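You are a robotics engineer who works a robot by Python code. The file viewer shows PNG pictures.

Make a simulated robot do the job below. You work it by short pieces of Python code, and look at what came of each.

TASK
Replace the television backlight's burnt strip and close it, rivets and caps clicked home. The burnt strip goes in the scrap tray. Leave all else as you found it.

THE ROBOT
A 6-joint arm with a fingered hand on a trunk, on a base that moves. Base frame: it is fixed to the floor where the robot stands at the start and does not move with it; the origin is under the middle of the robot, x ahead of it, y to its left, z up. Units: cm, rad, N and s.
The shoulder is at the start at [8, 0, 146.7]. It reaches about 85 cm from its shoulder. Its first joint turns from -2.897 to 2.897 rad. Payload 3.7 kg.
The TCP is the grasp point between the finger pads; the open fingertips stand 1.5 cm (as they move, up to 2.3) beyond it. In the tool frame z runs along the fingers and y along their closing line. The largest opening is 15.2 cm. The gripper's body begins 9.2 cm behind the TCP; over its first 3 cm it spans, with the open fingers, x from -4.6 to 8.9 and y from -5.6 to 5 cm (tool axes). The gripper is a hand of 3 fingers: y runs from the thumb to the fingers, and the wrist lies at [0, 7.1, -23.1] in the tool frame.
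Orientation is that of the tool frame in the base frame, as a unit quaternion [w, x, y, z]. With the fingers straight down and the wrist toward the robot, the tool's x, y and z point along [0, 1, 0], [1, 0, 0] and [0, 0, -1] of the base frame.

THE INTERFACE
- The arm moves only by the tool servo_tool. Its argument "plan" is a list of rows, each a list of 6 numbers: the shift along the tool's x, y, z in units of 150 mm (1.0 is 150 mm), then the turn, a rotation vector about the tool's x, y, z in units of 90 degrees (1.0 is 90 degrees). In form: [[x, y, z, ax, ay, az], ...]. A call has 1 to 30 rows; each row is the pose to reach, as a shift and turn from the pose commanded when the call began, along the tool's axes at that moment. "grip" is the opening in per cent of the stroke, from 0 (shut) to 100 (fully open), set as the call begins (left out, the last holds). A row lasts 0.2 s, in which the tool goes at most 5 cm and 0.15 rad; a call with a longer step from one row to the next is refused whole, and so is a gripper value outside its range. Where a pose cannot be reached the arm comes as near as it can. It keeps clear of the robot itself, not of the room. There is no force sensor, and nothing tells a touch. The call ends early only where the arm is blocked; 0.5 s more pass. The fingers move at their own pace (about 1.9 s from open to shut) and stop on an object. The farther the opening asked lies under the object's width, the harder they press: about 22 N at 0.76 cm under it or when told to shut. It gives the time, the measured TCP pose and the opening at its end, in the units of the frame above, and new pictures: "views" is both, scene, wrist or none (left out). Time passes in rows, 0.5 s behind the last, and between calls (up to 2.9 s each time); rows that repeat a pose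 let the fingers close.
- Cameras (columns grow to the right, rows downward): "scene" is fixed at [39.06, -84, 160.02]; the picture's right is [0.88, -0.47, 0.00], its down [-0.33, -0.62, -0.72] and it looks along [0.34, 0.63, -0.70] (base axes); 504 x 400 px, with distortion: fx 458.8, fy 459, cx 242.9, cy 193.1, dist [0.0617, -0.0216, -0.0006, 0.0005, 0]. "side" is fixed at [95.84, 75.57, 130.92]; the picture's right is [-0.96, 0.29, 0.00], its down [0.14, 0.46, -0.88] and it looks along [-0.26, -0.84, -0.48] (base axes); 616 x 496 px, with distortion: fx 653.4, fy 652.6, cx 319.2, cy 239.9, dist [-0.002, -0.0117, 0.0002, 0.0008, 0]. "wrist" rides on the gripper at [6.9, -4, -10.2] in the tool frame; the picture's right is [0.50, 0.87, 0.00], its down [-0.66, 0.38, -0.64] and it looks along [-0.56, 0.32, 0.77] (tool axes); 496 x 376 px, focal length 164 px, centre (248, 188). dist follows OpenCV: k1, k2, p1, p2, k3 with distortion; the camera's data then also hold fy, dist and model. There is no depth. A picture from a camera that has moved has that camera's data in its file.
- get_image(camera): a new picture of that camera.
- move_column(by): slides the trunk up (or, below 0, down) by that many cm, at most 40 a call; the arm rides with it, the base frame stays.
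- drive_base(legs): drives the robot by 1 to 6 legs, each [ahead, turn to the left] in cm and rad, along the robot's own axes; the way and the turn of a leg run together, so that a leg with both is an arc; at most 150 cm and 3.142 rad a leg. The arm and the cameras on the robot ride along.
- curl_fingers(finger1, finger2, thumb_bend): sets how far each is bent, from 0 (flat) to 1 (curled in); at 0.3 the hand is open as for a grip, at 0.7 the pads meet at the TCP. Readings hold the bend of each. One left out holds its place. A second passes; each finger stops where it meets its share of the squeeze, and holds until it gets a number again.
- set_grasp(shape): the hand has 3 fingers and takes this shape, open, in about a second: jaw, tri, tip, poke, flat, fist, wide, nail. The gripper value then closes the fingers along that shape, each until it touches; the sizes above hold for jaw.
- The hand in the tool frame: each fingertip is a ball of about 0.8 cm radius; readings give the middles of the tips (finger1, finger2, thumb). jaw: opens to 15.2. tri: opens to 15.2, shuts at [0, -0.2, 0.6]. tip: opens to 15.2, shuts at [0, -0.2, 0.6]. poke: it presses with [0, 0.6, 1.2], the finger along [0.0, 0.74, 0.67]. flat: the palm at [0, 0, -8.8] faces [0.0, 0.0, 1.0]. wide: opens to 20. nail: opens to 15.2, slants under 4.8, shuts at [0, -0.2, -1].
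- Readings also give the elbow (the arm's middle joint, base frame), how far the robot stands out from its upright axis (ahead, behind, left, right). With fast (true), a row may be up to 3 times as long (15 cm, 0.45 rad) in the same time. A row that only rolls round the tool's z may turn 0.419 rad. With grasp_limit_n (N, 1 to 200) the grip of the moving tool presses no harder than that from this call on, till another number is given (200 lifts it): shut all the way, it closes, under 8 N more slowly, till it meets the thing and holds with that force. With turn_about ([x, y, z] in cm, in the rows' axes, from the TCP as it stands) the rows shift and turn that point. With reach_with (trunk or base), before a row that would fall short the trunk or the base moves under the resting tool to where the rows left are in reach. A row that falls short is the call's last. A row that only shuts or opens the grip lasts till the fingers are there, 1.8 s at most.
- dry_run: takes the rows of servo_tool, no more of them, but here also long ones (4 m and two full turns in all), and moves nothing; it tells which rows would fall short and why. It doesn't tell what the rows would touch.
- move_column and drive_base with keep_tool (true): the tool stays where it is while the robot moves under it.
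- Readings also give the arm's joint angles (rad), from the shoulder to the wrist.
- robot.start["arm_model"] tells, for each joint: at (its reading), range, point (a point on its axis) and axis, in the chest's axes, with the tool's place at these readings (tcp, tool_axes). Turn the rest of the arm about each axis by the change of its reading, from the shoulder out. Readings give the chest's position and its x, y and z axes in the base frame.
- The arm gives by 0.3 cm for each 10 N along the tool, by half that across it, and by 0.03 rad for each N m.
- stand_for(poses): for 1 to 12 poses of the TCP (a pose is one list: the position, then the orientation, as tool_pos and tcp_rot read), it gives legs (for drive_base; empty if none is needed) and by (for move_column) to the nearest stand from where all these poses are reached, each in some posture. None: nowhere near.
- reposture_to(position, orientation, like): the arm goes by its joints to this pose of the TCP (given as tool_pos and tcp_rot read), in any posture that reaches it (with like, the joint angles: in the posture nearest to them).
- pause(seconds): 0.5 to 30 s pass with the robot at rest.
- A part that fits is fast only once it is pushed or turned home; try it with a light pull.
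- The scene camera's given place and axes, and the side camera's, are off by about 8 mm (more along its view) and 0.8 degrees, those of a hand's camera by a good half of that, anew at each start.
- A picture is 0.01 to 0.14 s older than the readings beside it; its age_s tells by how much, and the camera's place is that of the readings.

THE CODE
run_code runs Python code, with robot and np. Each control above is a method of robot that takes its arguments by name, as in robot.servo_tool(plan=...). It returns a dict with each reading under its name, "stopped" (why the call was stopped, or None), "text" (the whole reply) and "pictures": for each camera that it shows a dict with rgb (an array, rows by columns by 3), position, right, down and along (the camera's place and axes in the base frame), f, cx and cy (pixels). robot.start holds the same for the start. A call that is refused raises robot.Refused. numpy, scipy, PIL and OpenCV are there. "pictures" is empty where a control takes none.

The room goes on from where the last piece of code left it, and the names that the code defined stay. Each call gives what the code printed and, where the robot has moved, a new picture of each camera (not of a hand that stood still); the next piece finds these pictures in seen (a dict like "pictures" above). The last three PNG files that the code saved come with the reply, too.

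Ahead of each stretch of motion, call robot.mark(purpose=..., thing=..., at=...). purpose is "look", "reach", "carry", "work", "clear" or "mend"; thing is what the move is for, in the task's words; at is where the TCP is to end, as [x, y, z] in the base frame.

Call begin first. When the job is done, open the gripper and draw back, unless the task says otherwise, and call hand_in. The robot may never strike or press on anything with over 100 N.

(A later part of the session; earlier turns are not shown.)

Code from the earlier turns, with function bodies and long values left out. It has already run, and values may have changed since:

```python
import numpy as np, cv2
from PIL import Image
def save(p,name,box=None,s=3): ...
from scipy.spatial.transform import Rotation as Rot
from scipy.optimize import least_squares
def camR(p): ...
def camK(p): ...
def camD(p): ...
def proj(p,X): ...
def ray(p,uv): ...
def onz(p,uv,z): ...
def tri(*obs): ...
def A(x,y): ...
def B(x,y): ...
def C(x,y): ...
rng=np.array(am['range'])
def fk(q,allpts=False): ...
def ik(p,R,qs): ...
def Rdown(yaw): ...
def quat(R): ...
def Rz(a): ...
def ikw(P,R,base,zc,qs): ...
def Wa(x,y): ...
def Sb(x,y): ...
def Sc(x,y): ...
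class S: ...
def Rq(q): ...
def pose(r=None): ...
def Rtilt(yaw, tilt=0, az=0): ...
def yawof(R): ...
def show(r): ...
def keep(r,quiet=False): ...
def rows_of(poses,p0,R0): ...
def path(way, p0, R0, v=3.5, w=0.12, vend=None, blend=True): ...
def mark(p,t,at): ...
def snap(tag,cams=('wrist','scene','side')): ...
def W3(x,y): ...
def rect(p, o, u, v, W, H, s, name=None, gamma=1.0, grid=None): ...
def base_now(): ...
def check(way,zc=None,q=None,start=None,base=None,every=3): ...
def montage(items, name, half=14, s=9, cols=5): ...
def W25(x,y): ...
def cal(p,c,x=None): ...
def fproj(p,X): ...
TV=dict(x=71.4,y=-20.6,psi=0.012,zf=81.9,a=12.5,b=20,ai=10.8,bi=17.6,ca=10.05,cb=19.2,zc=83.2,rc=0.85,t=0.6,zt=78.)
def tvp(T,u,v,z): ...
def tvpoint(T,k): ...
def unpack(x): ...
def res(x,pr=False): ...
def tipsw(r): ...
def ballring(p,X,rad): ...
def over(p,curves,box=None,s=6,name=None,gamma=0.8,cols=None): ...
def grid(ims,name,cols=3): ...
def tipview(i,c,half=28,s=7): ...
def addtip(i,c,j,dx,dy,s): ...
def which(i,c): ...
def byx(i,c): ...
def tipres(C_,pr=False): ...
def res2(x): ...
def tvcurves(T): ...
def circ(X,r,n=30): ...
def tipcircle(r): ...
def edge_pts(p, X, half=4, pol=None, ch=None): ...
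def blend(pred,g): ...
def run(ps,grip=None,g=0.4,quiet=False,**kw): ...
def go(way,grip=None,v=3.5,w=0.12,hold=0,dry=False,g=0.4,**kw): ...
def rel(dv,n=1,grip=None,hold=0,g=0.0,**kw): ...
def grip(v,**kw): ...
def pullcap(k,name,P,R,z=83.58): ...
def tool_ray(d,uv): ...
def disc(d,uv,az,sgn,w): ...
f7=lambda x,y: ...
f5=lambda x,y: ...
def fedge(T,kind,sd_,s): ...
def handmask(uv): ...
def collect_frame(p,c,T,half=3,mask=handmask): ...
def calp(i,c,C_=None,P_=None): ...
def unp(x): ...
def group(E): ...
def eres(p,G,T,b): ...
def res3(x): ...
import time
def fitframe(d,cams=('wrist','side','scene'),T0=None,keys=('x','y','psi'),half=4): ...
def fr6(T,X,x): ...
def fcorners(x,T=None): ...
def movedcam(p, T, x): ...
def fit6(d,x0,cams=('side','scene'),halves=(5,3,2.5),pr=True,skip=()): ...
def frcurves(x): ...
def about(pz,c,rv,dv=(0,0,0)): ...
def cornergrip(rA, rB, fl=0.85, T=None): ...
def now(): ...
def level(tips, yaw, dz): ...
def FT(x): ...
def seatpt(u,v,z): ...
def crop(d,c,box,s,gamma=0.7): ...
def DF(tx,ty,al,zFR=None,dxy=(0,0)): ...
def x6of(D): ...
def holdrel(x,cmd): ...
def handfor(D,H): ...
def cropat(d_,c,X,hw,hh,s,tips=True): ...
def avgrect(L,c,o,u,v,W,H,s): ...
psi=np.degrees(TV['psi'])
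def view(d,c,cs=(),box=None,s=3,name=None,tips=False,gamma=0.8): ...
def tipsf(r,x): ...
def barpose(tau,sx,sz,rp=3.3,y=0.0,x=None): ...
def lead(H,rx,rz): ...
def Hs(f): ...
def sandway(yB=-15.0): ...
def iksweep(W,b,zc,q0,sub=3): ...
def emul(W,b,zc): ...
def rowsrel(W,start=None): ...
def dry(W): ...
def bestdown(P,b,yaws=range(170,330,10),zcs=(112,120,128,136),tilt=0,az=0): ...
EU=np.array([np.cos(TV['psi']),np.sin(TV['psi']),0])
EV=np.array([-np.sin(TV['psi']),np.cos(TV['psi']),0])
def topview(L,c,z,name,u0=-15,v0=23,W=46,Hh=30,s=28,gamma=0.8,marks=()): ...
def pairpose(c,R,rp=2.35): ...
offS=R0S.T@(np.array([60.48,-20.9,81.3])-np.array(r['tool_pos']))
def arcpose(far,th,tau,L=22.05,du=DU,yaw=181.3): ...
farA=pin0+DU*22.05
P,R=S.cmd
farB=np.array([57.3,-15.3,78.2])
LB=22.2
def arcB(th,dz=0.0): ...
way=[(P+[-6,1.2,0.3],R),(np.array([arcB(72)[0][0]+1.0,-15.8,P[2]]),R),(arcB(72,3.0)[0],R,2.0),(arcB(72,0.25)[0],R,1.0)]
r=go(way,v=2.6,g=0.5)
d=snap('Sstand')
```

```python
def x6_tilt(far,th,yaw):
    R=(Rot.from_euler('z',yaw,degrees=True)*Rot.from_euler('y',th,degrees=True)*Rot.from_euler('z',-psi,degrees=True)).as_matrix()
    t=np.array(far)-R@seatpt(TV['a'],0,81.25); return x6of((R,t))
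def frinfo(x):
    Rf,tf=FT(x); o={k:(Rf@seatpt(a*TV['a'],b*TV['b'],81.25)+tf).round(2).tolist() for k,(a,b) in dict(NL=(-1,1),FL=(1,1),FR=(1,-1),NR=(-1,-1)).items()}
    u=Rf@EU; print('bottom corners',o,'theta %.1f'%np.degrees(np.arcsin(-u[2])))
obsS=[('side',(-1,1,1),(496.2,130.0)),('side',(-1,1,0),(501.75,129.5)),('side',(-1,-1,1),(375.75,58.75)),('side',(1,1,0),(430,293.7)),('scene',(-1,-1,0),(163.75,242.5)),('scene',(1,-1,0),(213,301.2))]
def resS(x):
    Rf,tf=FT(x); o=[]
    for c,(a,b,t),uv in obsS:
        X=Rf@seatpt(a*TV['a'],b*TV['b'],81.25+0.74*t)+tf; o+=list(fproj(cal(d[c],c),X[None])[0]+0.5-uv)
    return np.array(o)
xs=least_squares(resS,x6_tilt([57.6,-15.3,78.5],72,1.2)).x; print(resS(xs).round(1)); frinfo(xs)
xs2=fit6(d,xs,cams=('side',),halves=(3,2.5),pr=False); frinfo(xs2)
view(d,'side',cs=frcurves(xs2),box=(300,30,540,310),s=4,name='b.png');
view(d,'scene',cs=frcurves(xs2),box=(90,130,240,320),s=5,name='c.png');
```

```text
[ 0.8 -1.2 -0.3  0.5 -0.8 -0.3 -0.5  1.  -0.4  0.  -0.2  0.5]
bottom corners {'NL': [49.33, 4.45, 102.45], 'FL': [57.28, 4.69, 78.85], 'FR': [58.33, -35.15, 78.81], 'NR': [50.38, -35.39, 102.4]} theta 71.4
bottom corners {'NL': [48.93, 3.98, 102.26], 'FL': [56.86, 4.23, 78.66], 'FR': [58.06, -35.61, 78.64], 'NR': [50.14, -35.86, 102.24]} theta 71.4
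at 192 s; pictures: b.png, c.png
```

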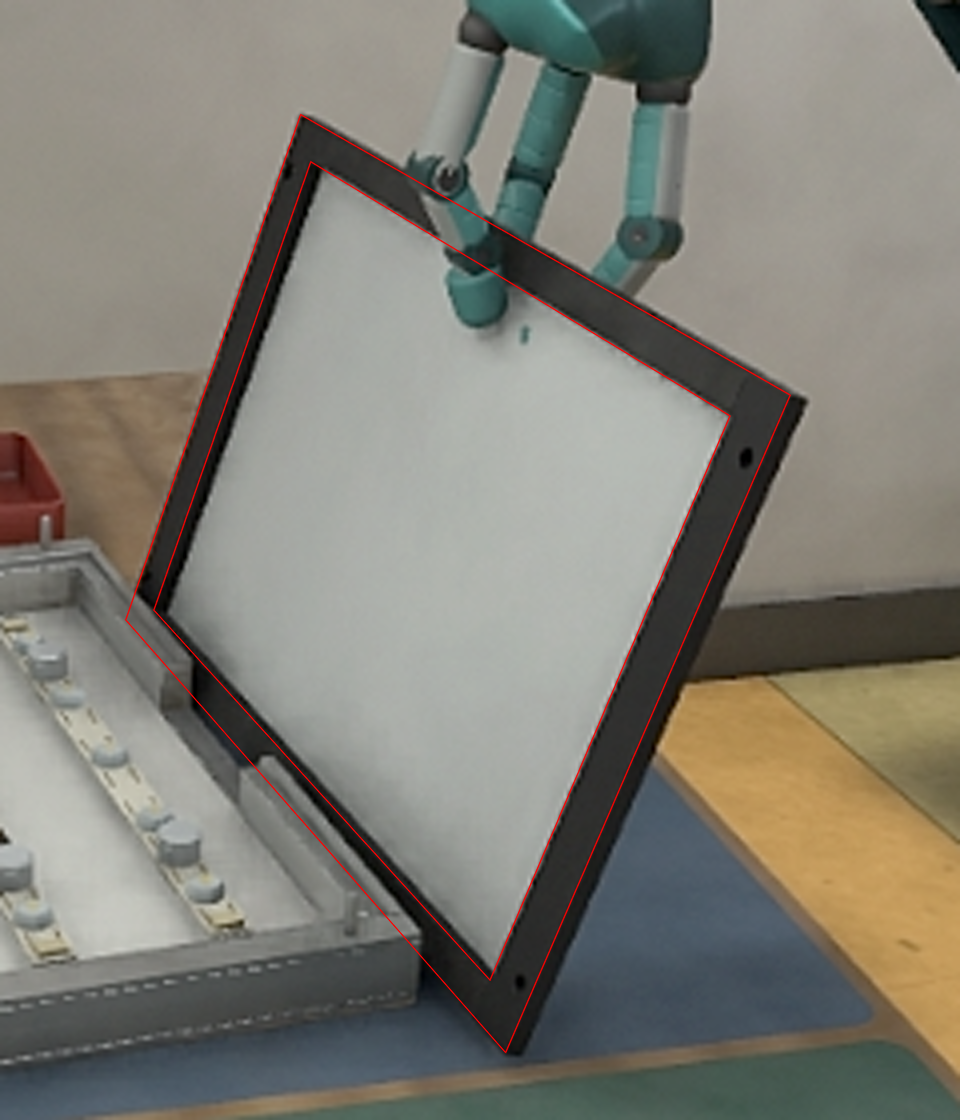

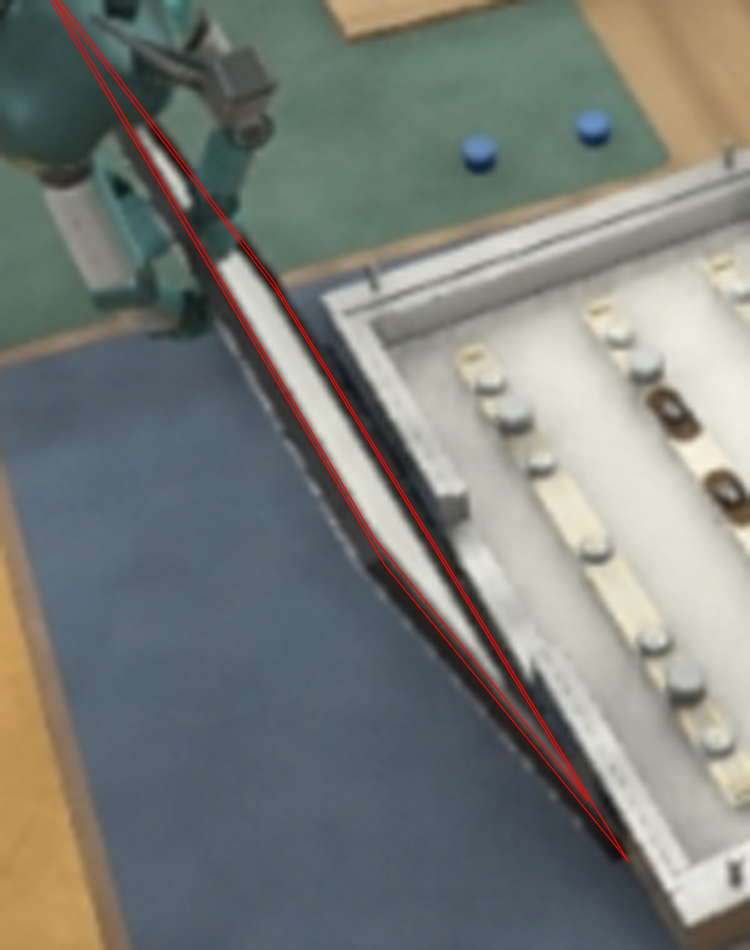

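```python
P,R=S.cmd
pinc=P+R@offS; farM=np.array([57.75,-15.3,78.75]); t=np.radians(71.4)
rel_=pinc-farM; LB=-rel_[0]*np.cos(t)+rel_[2]*np.sin(t); e0=rel_[0]*np.sin(t)+rel_[2]*np.cos(t); print(LB,e0,rel_)
farB=np.array([57.1,-15.3,78.2])
def arcB(th,dz=0.0):
    t=np.radians(th); n=np.array([np.sin(t),0,np.cos(t)]); e=e0+(0.2-e0)*max(0,1-th/30.)
    return arcpose(farB+e*n+[0,0,dz],th,60-0.605*th,L=LB)
print(arcB(71.4)[0],P)
r=run([arcB(71.4,0.25),arcB(71,0)]+[arcB(th) for th in (68,63,57,50,43,36,29,22,16,11,7,4.5,3)],g=0.0)
d=snap('Slow'); print(tipsw(r).round(2))
xs=fit6(d,x6_tilt([57.0,-15.3,78.45],3,1.6),halves=(10,6,3,2.5),pr=False); frinfo(xs)
view(d,'side',cs=frcurves(xs),box=(300,130,616,330),s=4,name='b.png',tips=True);
view(d,'scene',cs=frcurves(xs),box=(20,150,260,360),s=4,name='c.png',tips=True);
view(d,'wrist',box=(120,40,400,300),s=4,name='a.png',tips=True,gamma=0.9);
```

```text
22.09750189920317 -0.46474504811299866 [-7.489 -0.098 20.795]
[ 50.147 -15.455  99.564] [ 50.796 -15.406 100.113]
t 196.2 pos [ 35.33 -15.92  80.13] yaw 181.7 z [0.847, 0.015, -0.532] gap 1.13 stopped None
   q [1.393, -0.195, 0.0, 1.41, 1.726, -1.552, 1.204] tips [[2.22, 1.32, 0.79], [-2.26, 1.33, 0.67], [0.01, -0.05, 0.21]] bend [0.6, 0.6, 0.77] base [1.67, 3.96, -0.081] chest [2.02, 4.28, 133.11] elbow [9.63, 6.63, 98.64]
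[[ 35.34 -18.15  78.6 ]
 [ 35.14 -13.67  78.64]
 [ 35.53 -15.93  80.06]]
bottom corners {'NL': [32.34, 3.68, 80.22], 'FL': [57.16, 4.43, 78.41], 'FR': [58.35, -35.41, 78.39], 'NR': [33.53, -36.16, 80.19]} theta 4.2
at 196 s; pictures: scene, wrist, side, b.png, c.png, a.png
```

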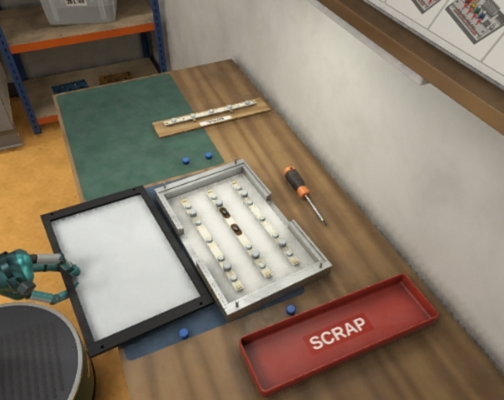

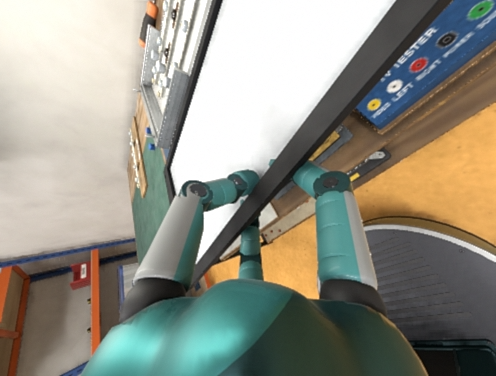

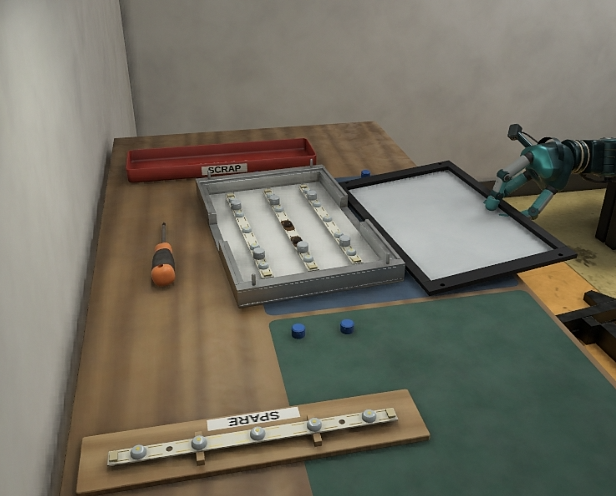

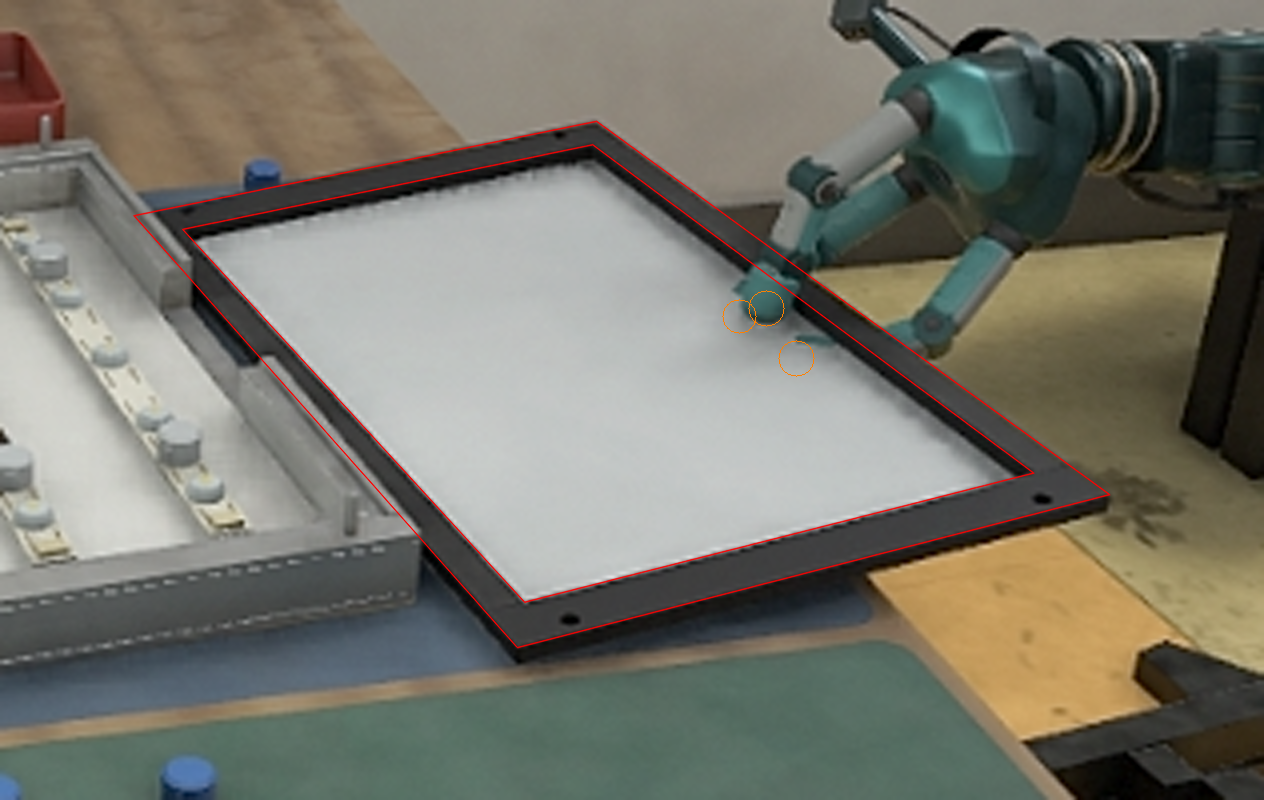

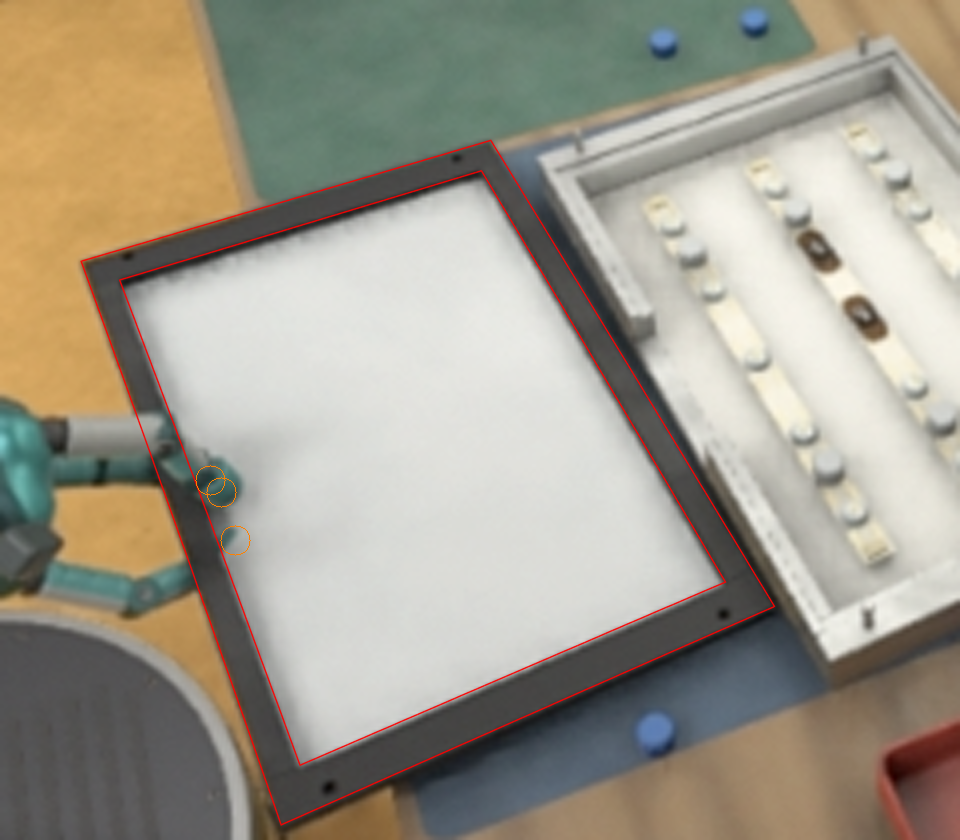

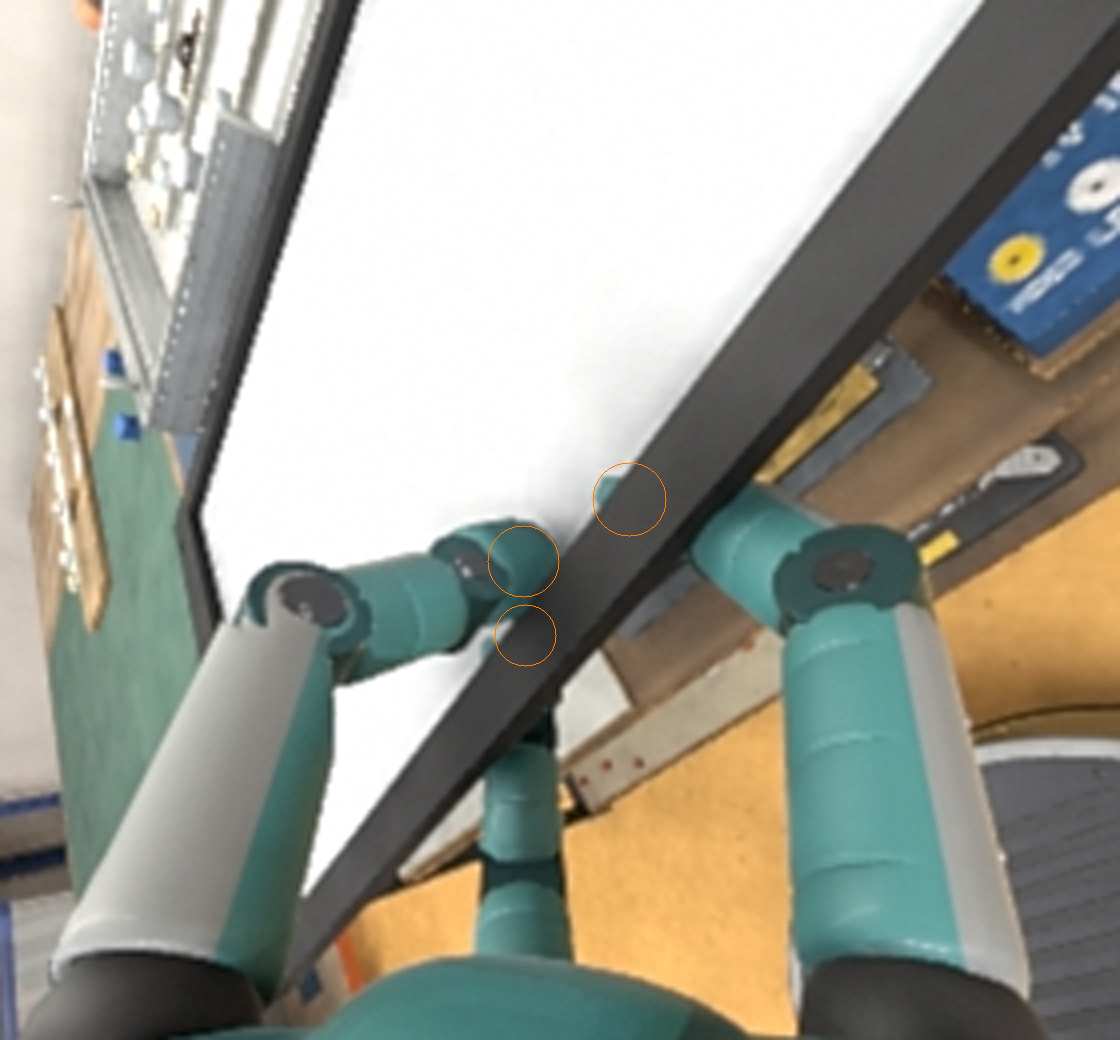

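```python
r=run([arcB(1.5),arcB(0.3)],g=0.0,quiet=True)
P,R=S.cmd; RELS=(P.copy(),R.copy())
mark('clear','diffuser and frame',P+[-5.5,0,-0.8])
r=keep(robot.curl_fingers(thumb_bend=0.47),quiet=True)
r=run([(P+[0,0,-0.5],R),(P+[-0.3,0,-1.1],R),(P+[-2.0,0,-1.2],R),(P+[-4.8,0,-1.0],R)],g=0.0)
d=snap('Sdown'); print(tipsw(r).round(2))
xs=fit6(d,x6_tilt([57.7,-15.5,78.45],0,1.7),halves=(10,6,3,2.5),pr=False); frinfo(xs); XS_down=xs.copy()
view(d,'side',cs=frcurves(xs),box=(300,130,616,330),s=4,name='b.png',tips=True);
view(d,'wrist',box=(120,0,440,300),s=4,name='a.png',tips=True,gamma=0.9);
```

```text
t 199.7 pos [ 30.2  -15.86  78.16] yaw 181.8 z [0.866, 0.021, -0.5] gap 5.26 stopped None
   q [1.648, -0.14, 0.0, 1.234, 1.642, -1.813, 1.114] tips [[1.97, 1.07, 0.61], [-2.11, 1.22, 0.68], [0.0, -5.32, 0.68]] bend [0.62, 0.62, 0.47] base [1.67, 3.96, -0.081] chest [2.01, 4.27, 133.11] elbow [10.41, 5.35, 98.9]
[[ 30.24 -17.83  76.94]
 [ 30.12 -13.76  76.76]
 [ 33.45 -15.76  82.43]]
bottom corners {'NL': [31.63, 2.43, 78.45], 'FL': [56.48, 3.87, 78.43], 'FR': [58.79, -35.92, 78.4], 'NR': [33.93, -37.36, 78.42]} theta 0.0
at 200 s; pictures: scene, wrist, side, b.png, a.png
```

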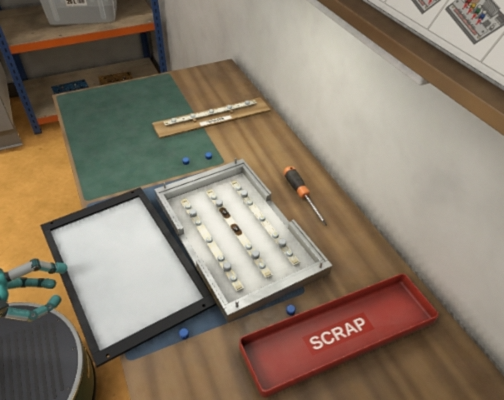

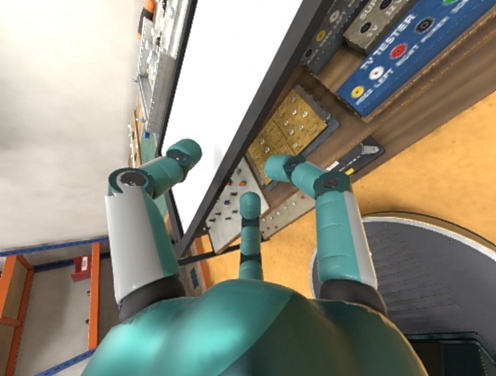

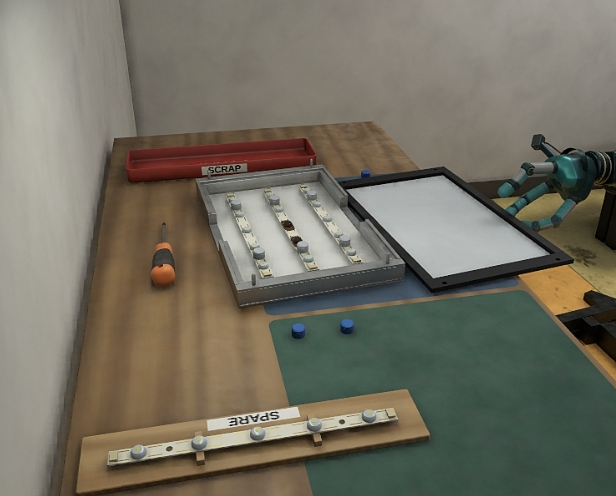

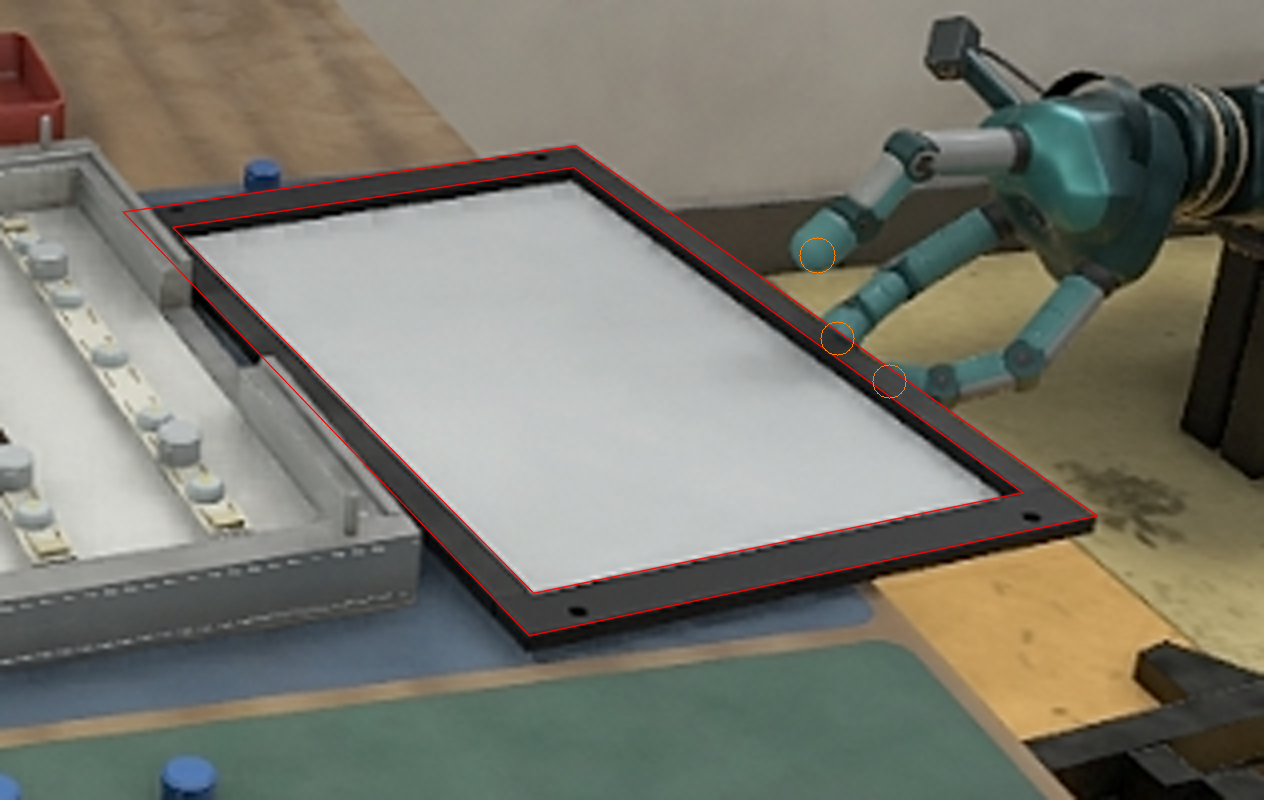

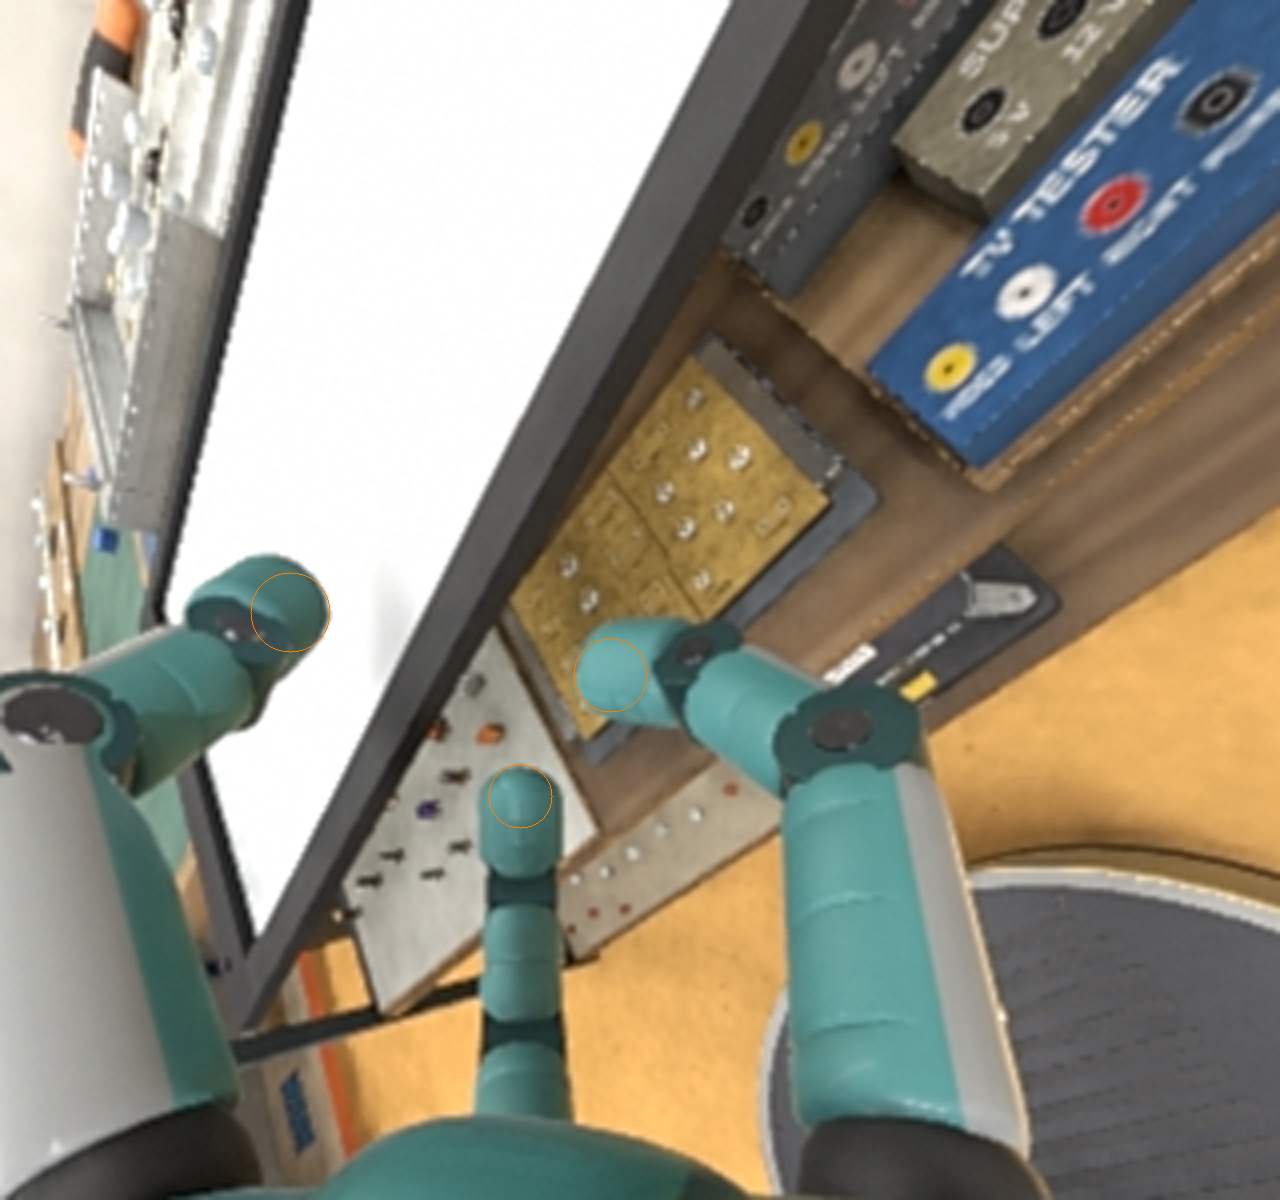

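```python
L=[p for p in S.pics if p['tag'] in ('Sstand','Slow','Sdown')]
def avgimg(L,c): return np.mean([p[c]['rgb'].astype(float) for p in L],0)
dA={c:dict(L[-1][c],rgb=avgimg(L,c).round().astype(np.uint8)) for c in ('side','scene')}; dA['r']=L[-1]['r']
view(dA,'side',box=(215,175,375,285),s=8,name='a.png',gamma=1.0)
view(dA,'scene',box=(170,170,320,305),s=8,name='b.png',gamma=1.2)
view(dA,'side',box=(90,385,420,485),s=4,name='c.png',gamma=1.0);
```

```text
at 200 s; pictures: a.png, b.png, c.png
```

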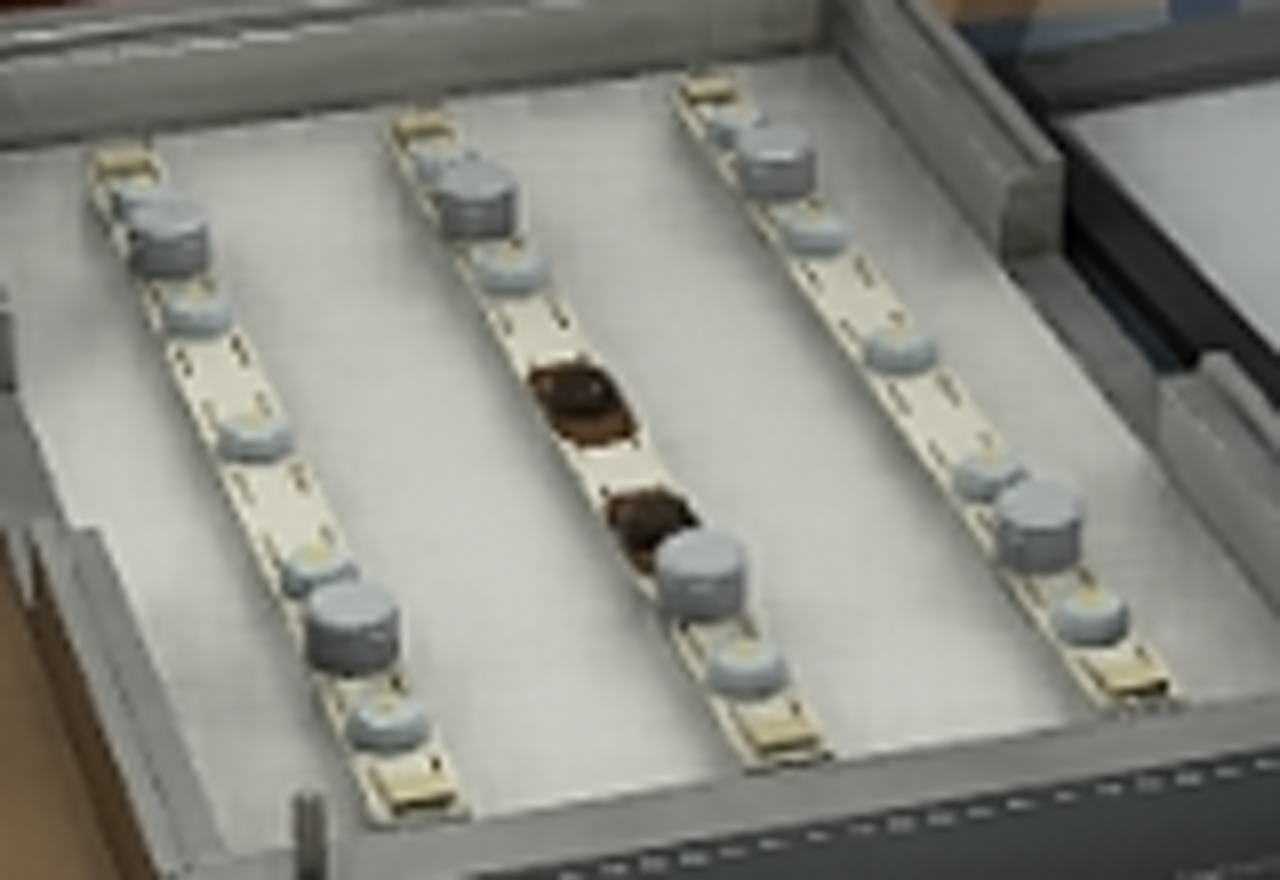

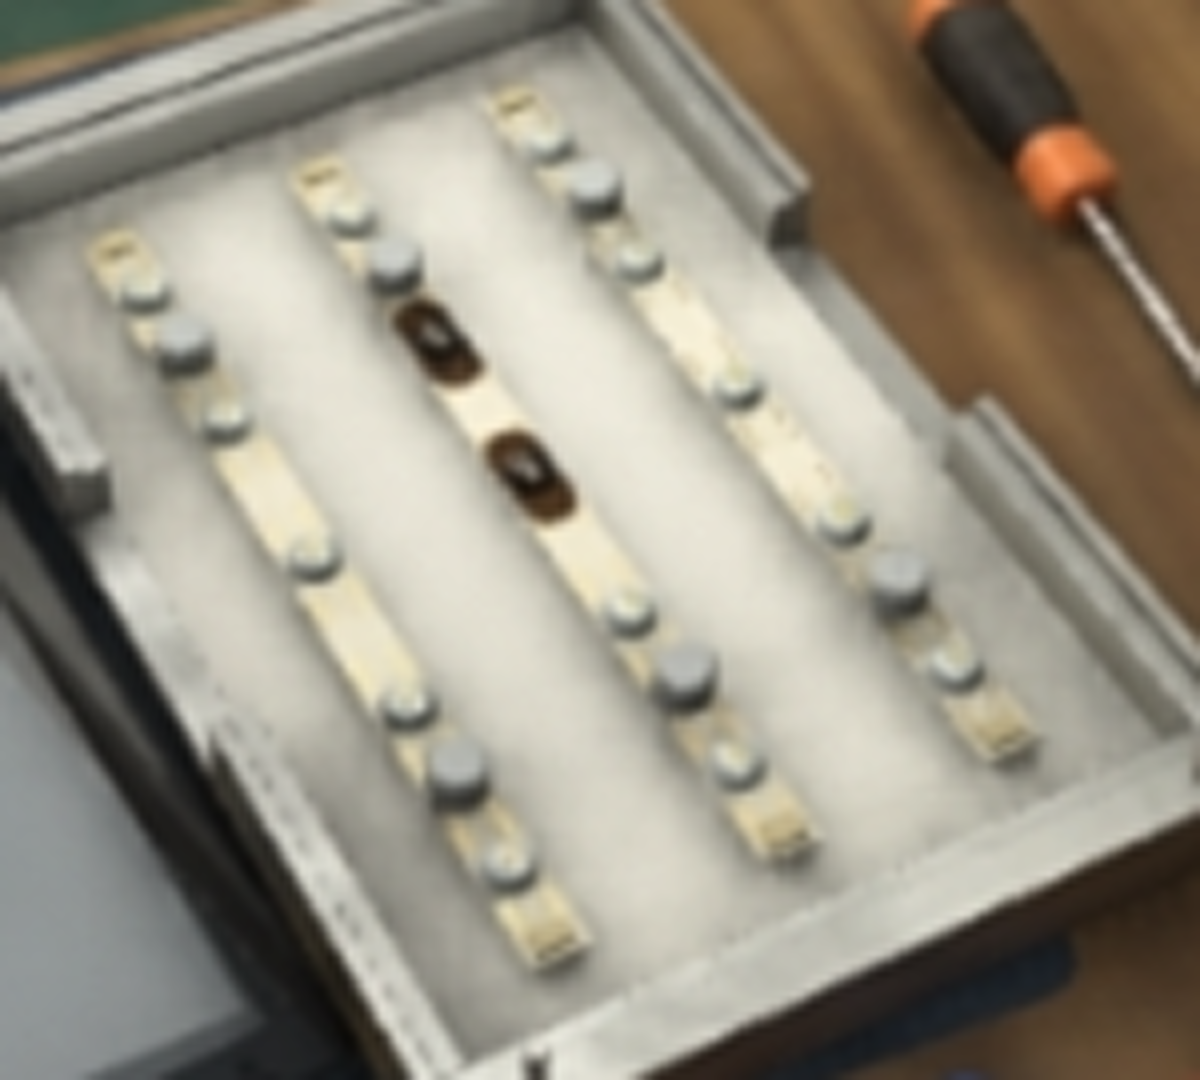

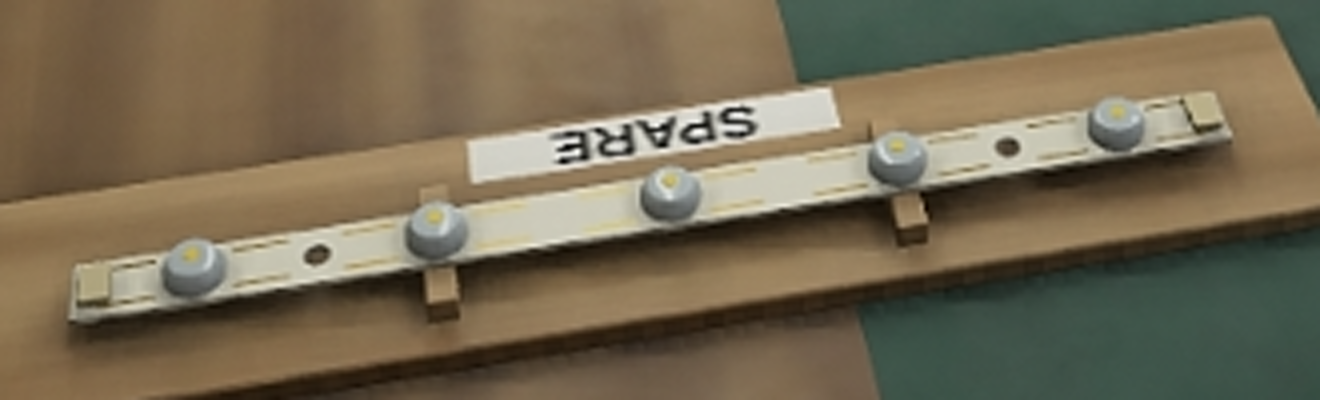

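```python
pS,pC=cal(dA['side'],'side'),cal(dA['scene'],'scene')
def tri2(obs):
    f=lambda X: np.concatenate([fproj(p,X[None])[0]-uv for p,uv in obs])
    s=least_squares(f,np.array([70,-20,80.])); return s.x,np.abs(s.fun).max()
def uS(X,Y): return np.array([X/8+215-0.5,Y/8+175-0.5])
def uC(X,Y): return np.array([X/8+170-0.5,Y/8+170-0.5])
def uv_(X): w=X-seatpt(0,0,0); return np.array([w@EU,w@EV,X[2]])
pts=dict(midL=((703,552),(395,257)),midR=((477,178),(686,668)),nearL=((1040,500),(185,337)),nearR=((775,143),(458,767)),farL=((353,605),(595,181)),farR=((168,218),(899,571)),
 ledL=((743,649),(349,208)),led4=((507,254),(628,602)),nled3=((897,335),(313,550)),fled3=((252,423),(735,378)),
 endLa=((748,768),(325,148)),endLb=((832,757),(288,170)),endRa=((385,115),(825,842)),endRb=((447,108),(765,866)))
for k,(a,b) in pts.items():
    X,e=tri2([(pS,uS(*a)),(pC,uC(*b))]); print(k,X.round(2),uv_(X).round(2),round(e,2))
# floor height from reflector corners / inner wall foot
X,e=tri2([(pS,uS(1003,258)),(pC,uC(215,760))]); print('foot',X.round(2),e)
ims=[]
for c,s_ in (('side',0),('scene',0)):
  for v in (9,-9):
    h=seatpt(0,v,0); pc_=np.array(cal(dA[c],c)['position']); dv=h-pc_; dv[2]=0; dv/=np.linalg.norm(dv); u=np.array([dv[1],-dv[0],0])
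    im=avgrect([dA],c,h-1.5*u+[0,0,81.5],u,[0,0,-1],3,4,110).copy()
    for zz in np.arange(78,81.5,0.5):
        y=int((81.5-zz)*110); cv2.line(im,(0,y),(15,y),(255,0,0),1); cv2.putText(im,'%.1f'%zz,(16,y+4),0,0.4,(255,0,0),1)
    for xx in (-0.85,-0.75,0,0.75,0.85):
        x_=int((1.5+xx)*110); cv2.line(im,(x_,0),(x_,440),(255,0,0),1) if xx in(-0.85,0.85) else None
    ims.append(im)
Image.fromarray(np.hstack(ims)).save('a.png')
```

```text
midL [ 71.32 -11.64  80.6 ] [-0.03  8.9  80.6 ] 0.16
midR [ 71.44 -29.65  80.59] [-0.03 -9.1  80.59] 0.07
nearL [ 64.32 -11.75  80.62] [-7.03  8.84 80.62] 0.05
nearR [ 64.46 -29.67  80.54] [-7.01 -9.08 80.54] 0.08
farL [ 78.31 -11.56  80.58] [ 6.96  8.94 80.58] 0.17
farR [ 78.45 -29.47  80.62] [ 6.98 -8.98 80.62] 0.06
ledL [71.34 -8.62 80.09] [ 0.01 11.92 80.09] 0.39
led4 [ 71.46 -26.56  80.13] [ 0.01 -6.01 80.13] 0.46
nled3 [ 64.43 -20.6   80.02] [-6.98 -0.01 80.02] 0.21
fled3 [ 78.41 -20.46  80.04] [ 7.    0.04 80.04] 0.37
endLa [72.18 -5.3  79.52] [ 0.87 15.24 79.52] 0.82
endLb [70.56 -5.48 79.38] [-0.75 15.07 79.38] 0.03
endRa [ 72.22 -35.79  79.58] [  0.71 -15.25  79.58] 0.28
endRb [ 70.61 -35.72  79.55] [ -0.9  -15.17  79.55] 0.53
foot [ 59.86 -25.5   78.93] 3.2963206508347014
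at 200 s; pictures: a.png
```

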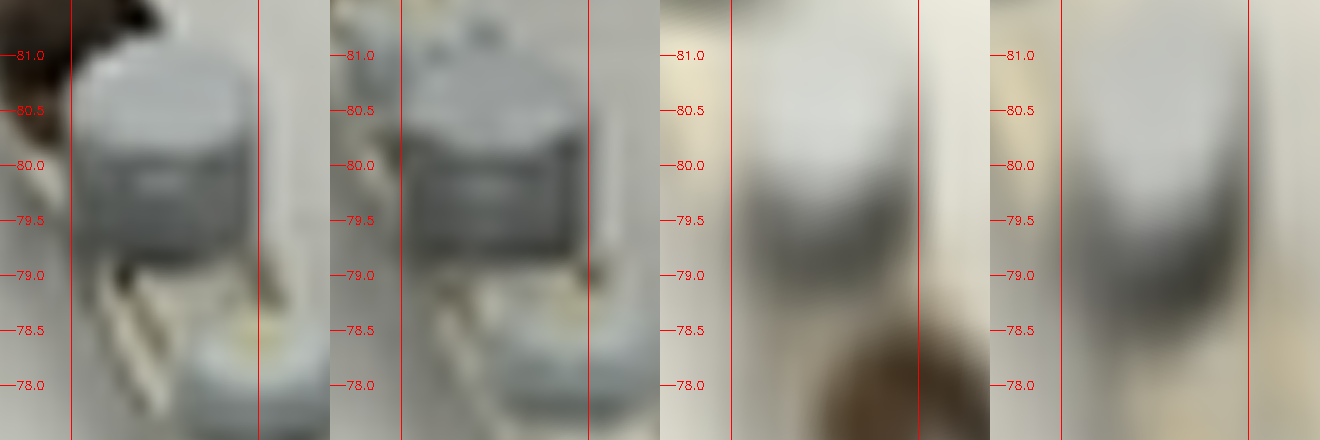

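```python
RIV={'L':seatpt(-0.02,8.92,79.5),'R':seatpt(-0.02,-9.08,79.5)}
spc=np.array([86.57,24.85,79.9]); spd=np.array([np.cos(np.radians(-4.6)),np.sin(np.radians(-4.6)),0])
def feas(P,yaw,bx,by,hs,zcs,dzs=(0,6),tilt=0,az=0):
    best=None
    for h in hs:
        for zc in zcs:
            m=9; q=np.array([0.3,0.6,0,1.6,0.3,-1.7,2.5])
            for dz in dzs:
                q,e=ikw(np.array(P)+[0,0,dz],Rtilt(yaw,tilt,az),(bx,by,h),zc,q)
                mm=np.minimum(q-rng[:,0],rng[:,1]-q); mm[2]=9; mm[3]=min(mm[3],(q[3]-0.035)/3)
                m=min(m,mm.min() if e<0.02 else -e)
            if best is None or m>best[0]: best=(round(m,2),h,zc)
    return best
t0=time.time()
for by in (-6,-2,2):
    bx=13.0; print('stand',bx,by)
    zcs=(112,118,124)
    print('  rivL240',feas(RIV['L'],240.4,bx,by,(-0.3,),zcs),'rivR240',feas(RIV['R'],240.4,bx,by,(-0.3,),zcs),'rivR180',feas(RIV['R'],180.4,bx,by,(-0.3,),zcs))
    for off in (9,3):
        print('  off',off,'burnt',feas(seatpt(0,-off,79.5),240.4,bx,by,(-0.5,),zcs),'tray',feas((75.5-off,-52,79),153,bx,by,(-0.75,),(106,112,118),dzs=(0,5)),
          'spare',feas(spc-off*spd,265.4,bx,by,(0.4,),(106,112,118),dzs=(0,4)),'place',feas(seatpt(0,off,79.5),180.4,bx,by,(0.4,),zcs))
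print(time.time()-t0)
```

```text
stand 13.0 -6
  rivL240 (np.float64(0.24), -0.3, 124) rivR240 (np.float64(0.22), -0.3, 124) rivR180 (np.float64(0.27), -0.3, 124)
  off 9 burnt (np.float64(0.24), -0.5, 124) tray (np.float64(0.12), -0.75, 118) spare (np.float64(0.1), 0.4, 106) place (np.float64(0.03), 0.4, 124)
  off 3 burnt (np.float64(0.22), -0.5, 124) tray (np.float64(0.07), -0.75, 106) spare (np.float64(-4.25), 0.4, 106) place (np.float64(0.14), 0.4, 124)
stand 13.0 -2
  rivL240 (np.float64(0.22), -0.3, 124) rivR240 (np.float64(0.14), -0.3, 118) rivR180 (np.float64(0.35), -0.3, 124)
  off 9 burnt (np.float64(0.14), -0.5, 118) tray (np.float64(0.17), -0.75, 112) spare (np.float64(0.21), 0.4, 106) place (np.float64(0.1), 0.4, 124)
  off 3 burnt (np.float64(0.23), -0.5, 124) tray (np.float64(-1.8), -0.75, 106) spare (np.float64(-3.33), 0.4, 106) place (np.float64(0.22), 0.4, 124)
stand 13.0 2
  rivL240 (np.float64(0.2), -0.3, 124) rivR240 (np.float64(0.11), -0.3, 112) rivR180 (np.float64(0.36), -0.3, 118)
  off 9 burnt (np.float64(0.1), -0.5, 112) tray (np.float64(-0.61), -0.75, 106) spare (np.float64(0.26), 0.4, 106) place (np.float64(0.18), 0.4, 124)
  off 3 burnt (np.float64(0.21), -0.5, 124) tray (np.float64(-3.97), -0.75, 106) spare (np.float64(-2.6), 0.4, 106) place (np.float64(0.3), 0.4, 124)
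5.373519420623779
at 200 s; pictures: none, as the robot has not moved
```

```python
P,R=S.cmd
way=[(P+[-0.5,0,7],R),(np.array([42,-8,96.]),Rtilt(205,25,10)),(np.array([53,0,99.]),Rdown(250))]
check(way,every=5); print(dry(way))
```

```text
0 [ 30.12  -15.847  79.322] 182 [ 1.656 -0.16   1.3    1.652 -1.816  1.164] err 0.00 elbow [10.317  5.575 98.867]
5 [ 36.272 -11.628  91.007] 197 [ 1.177 -0.291  2.156  1.393 -1.517  1.788] err 0.00 elbow [ 8.009  9.752 99.419]
10 [45.25  -5.636 96.886] 220 [ 0.51   0.13   2.278  0.905 -1.76   2.326] err 0.00 elbow [16.542 -0.775 99.731]
14 [51.155 -1.342 98.497] 243 [ 0.238  0.448  1.944  0.848 -2.007  2.249] err 0.58 elbow [ 27.022  -1.995 103.874]
15 [52.508 -0.358 98.866] 248 [ 0.181  0.507  1.825  0.82  -2.007  2.193] err 1.89 elbow [ 28.963  -1.455 104.991]
16 [53.  0. 99.] 250 [ 0.161  0.532  1.778  0.809 -2.007  2.172] err 2.34 elbow [ 29.717  -1.234 105.475]
would fall short: row 3 (row 3: joint 5 at its end (1 is at the shoulder); short by 2.6 cm and 0.192 rad; the last pose is in reach with the trunk moved by 5.0 cm; with reach_with the robot looks for a place from which the rows are in reach)
fingertips at the last pose, as now bent (base frame): [[54.5, -1.8, 98.3], [50.6, -0.5, 98.3], [54.8, 4.9, 98.2]]
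at 200 s; pictures: scene, wrist, side
```

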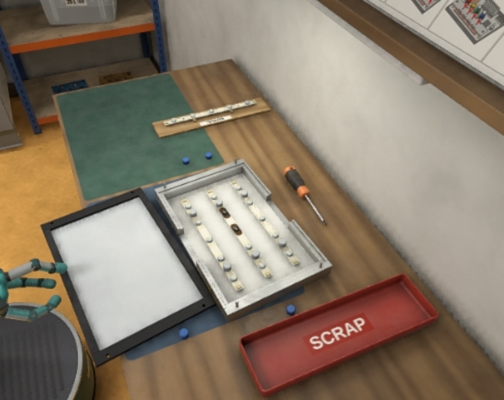

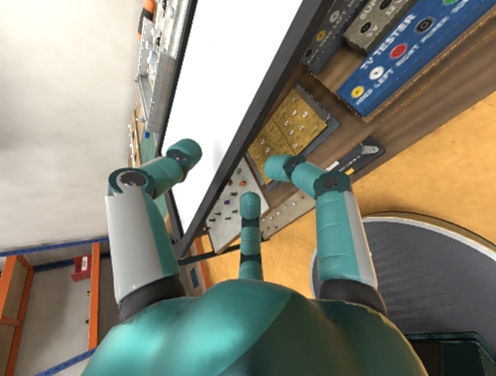

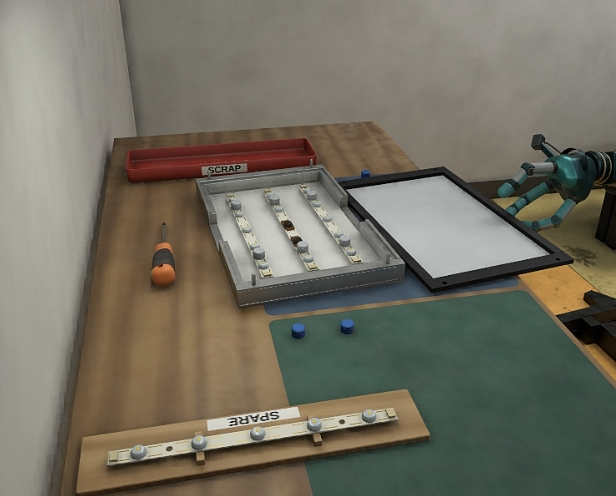

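```python
way=[(P+[-0.5,0,7],R),(np.array([43,-7,95.]),Rtilt(205,27,10)),(np.array([57,3,97.]),Rtilt(245,6,0))]
t=dry(way); print(t[:60])
if t.startswith('every'):
    mark('reach','rivet',RIV['R']+[0,0,0.3])
    r=go(way,v=4.2,w=0.14,g=0.5)
    r=keep(robot.move_column(by=-10),quiet=True)
    r=keep(robot.drive_base(legs=[[0,-0.47],[13.3,0]])); S.cmd=pose()
    r=keep(robot.set_grasp(shape='nail'),quiet=True)
    print(r['text'][:500])
```

```text
every row is in reach
fingertips at the last pose, as now be
t 203.0 pos [56.95  3.01 96.9 ] yaw 245.4 z [0.104, -0.002, -0.995] gap 5.15 stopped None
   q [0.084, 0.524, 0.0, 1.752, 0.719, -1.864, 2.164] tips [[1.97, 1.07, 0.61], [-2.11, 1.22, 0.68], [0.01, -5.22, 0.61]] bend [0.62, 0.62, 0.47] base [1.67, 3.95, -0.081] chest [2.0, 4.28, 133.11] elbow [29.95, 0.28, 105.32]
t 207.8 pos [ 61.84 -29.11  86.86] yaw 218.1 z [0.091, -0.051, -0.995] gap 5.15 stopped None
   q [0.087, 0.524, 0.0, 1.754, 0.721, -1.864, 2.164] tips [[1.97, 1.07, 0.61], [-2.11, 1.22, 0.68], [0.01, -5.22, 0.61]] bend [0.62, 0.62, 0.47] base [13.51, -2.93, -0.552] chest [13.55, -2.83, 123.03] elbow [36.06, -18.91, 95.35]
time_s: 208.7
tool_pos: [61.78, -29.06, 86.89]
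tcp_rot: [0.002, 0.898, -0.437, 0.052]
finger_gap: 14.2
shape: nail
bend: [0.31, 0.31, 0.33]
fingertips: [[7.28, 4.12, 0.61], [-7.21, 4.2, 0.66], [0.03, -8.28, 0.59]]
joint angles: [0.087, 0.524, 0.0, 1.754, 0.721, -1.864, 2.164]
elbow: [36.42, -18.83, 94.97]
trunk travel left (down, up): [-59.1, 24.9]
robot x, y, heading: [13.51, -2.93, -0.552]
stands out: [64.4, 26.8, 30.4, 30.4]
chest position: [13.38, -2.79, 123.07]
chest axes: [[0.8497, -0.5272
at 209 s; pictures: scene, wrist, side
```

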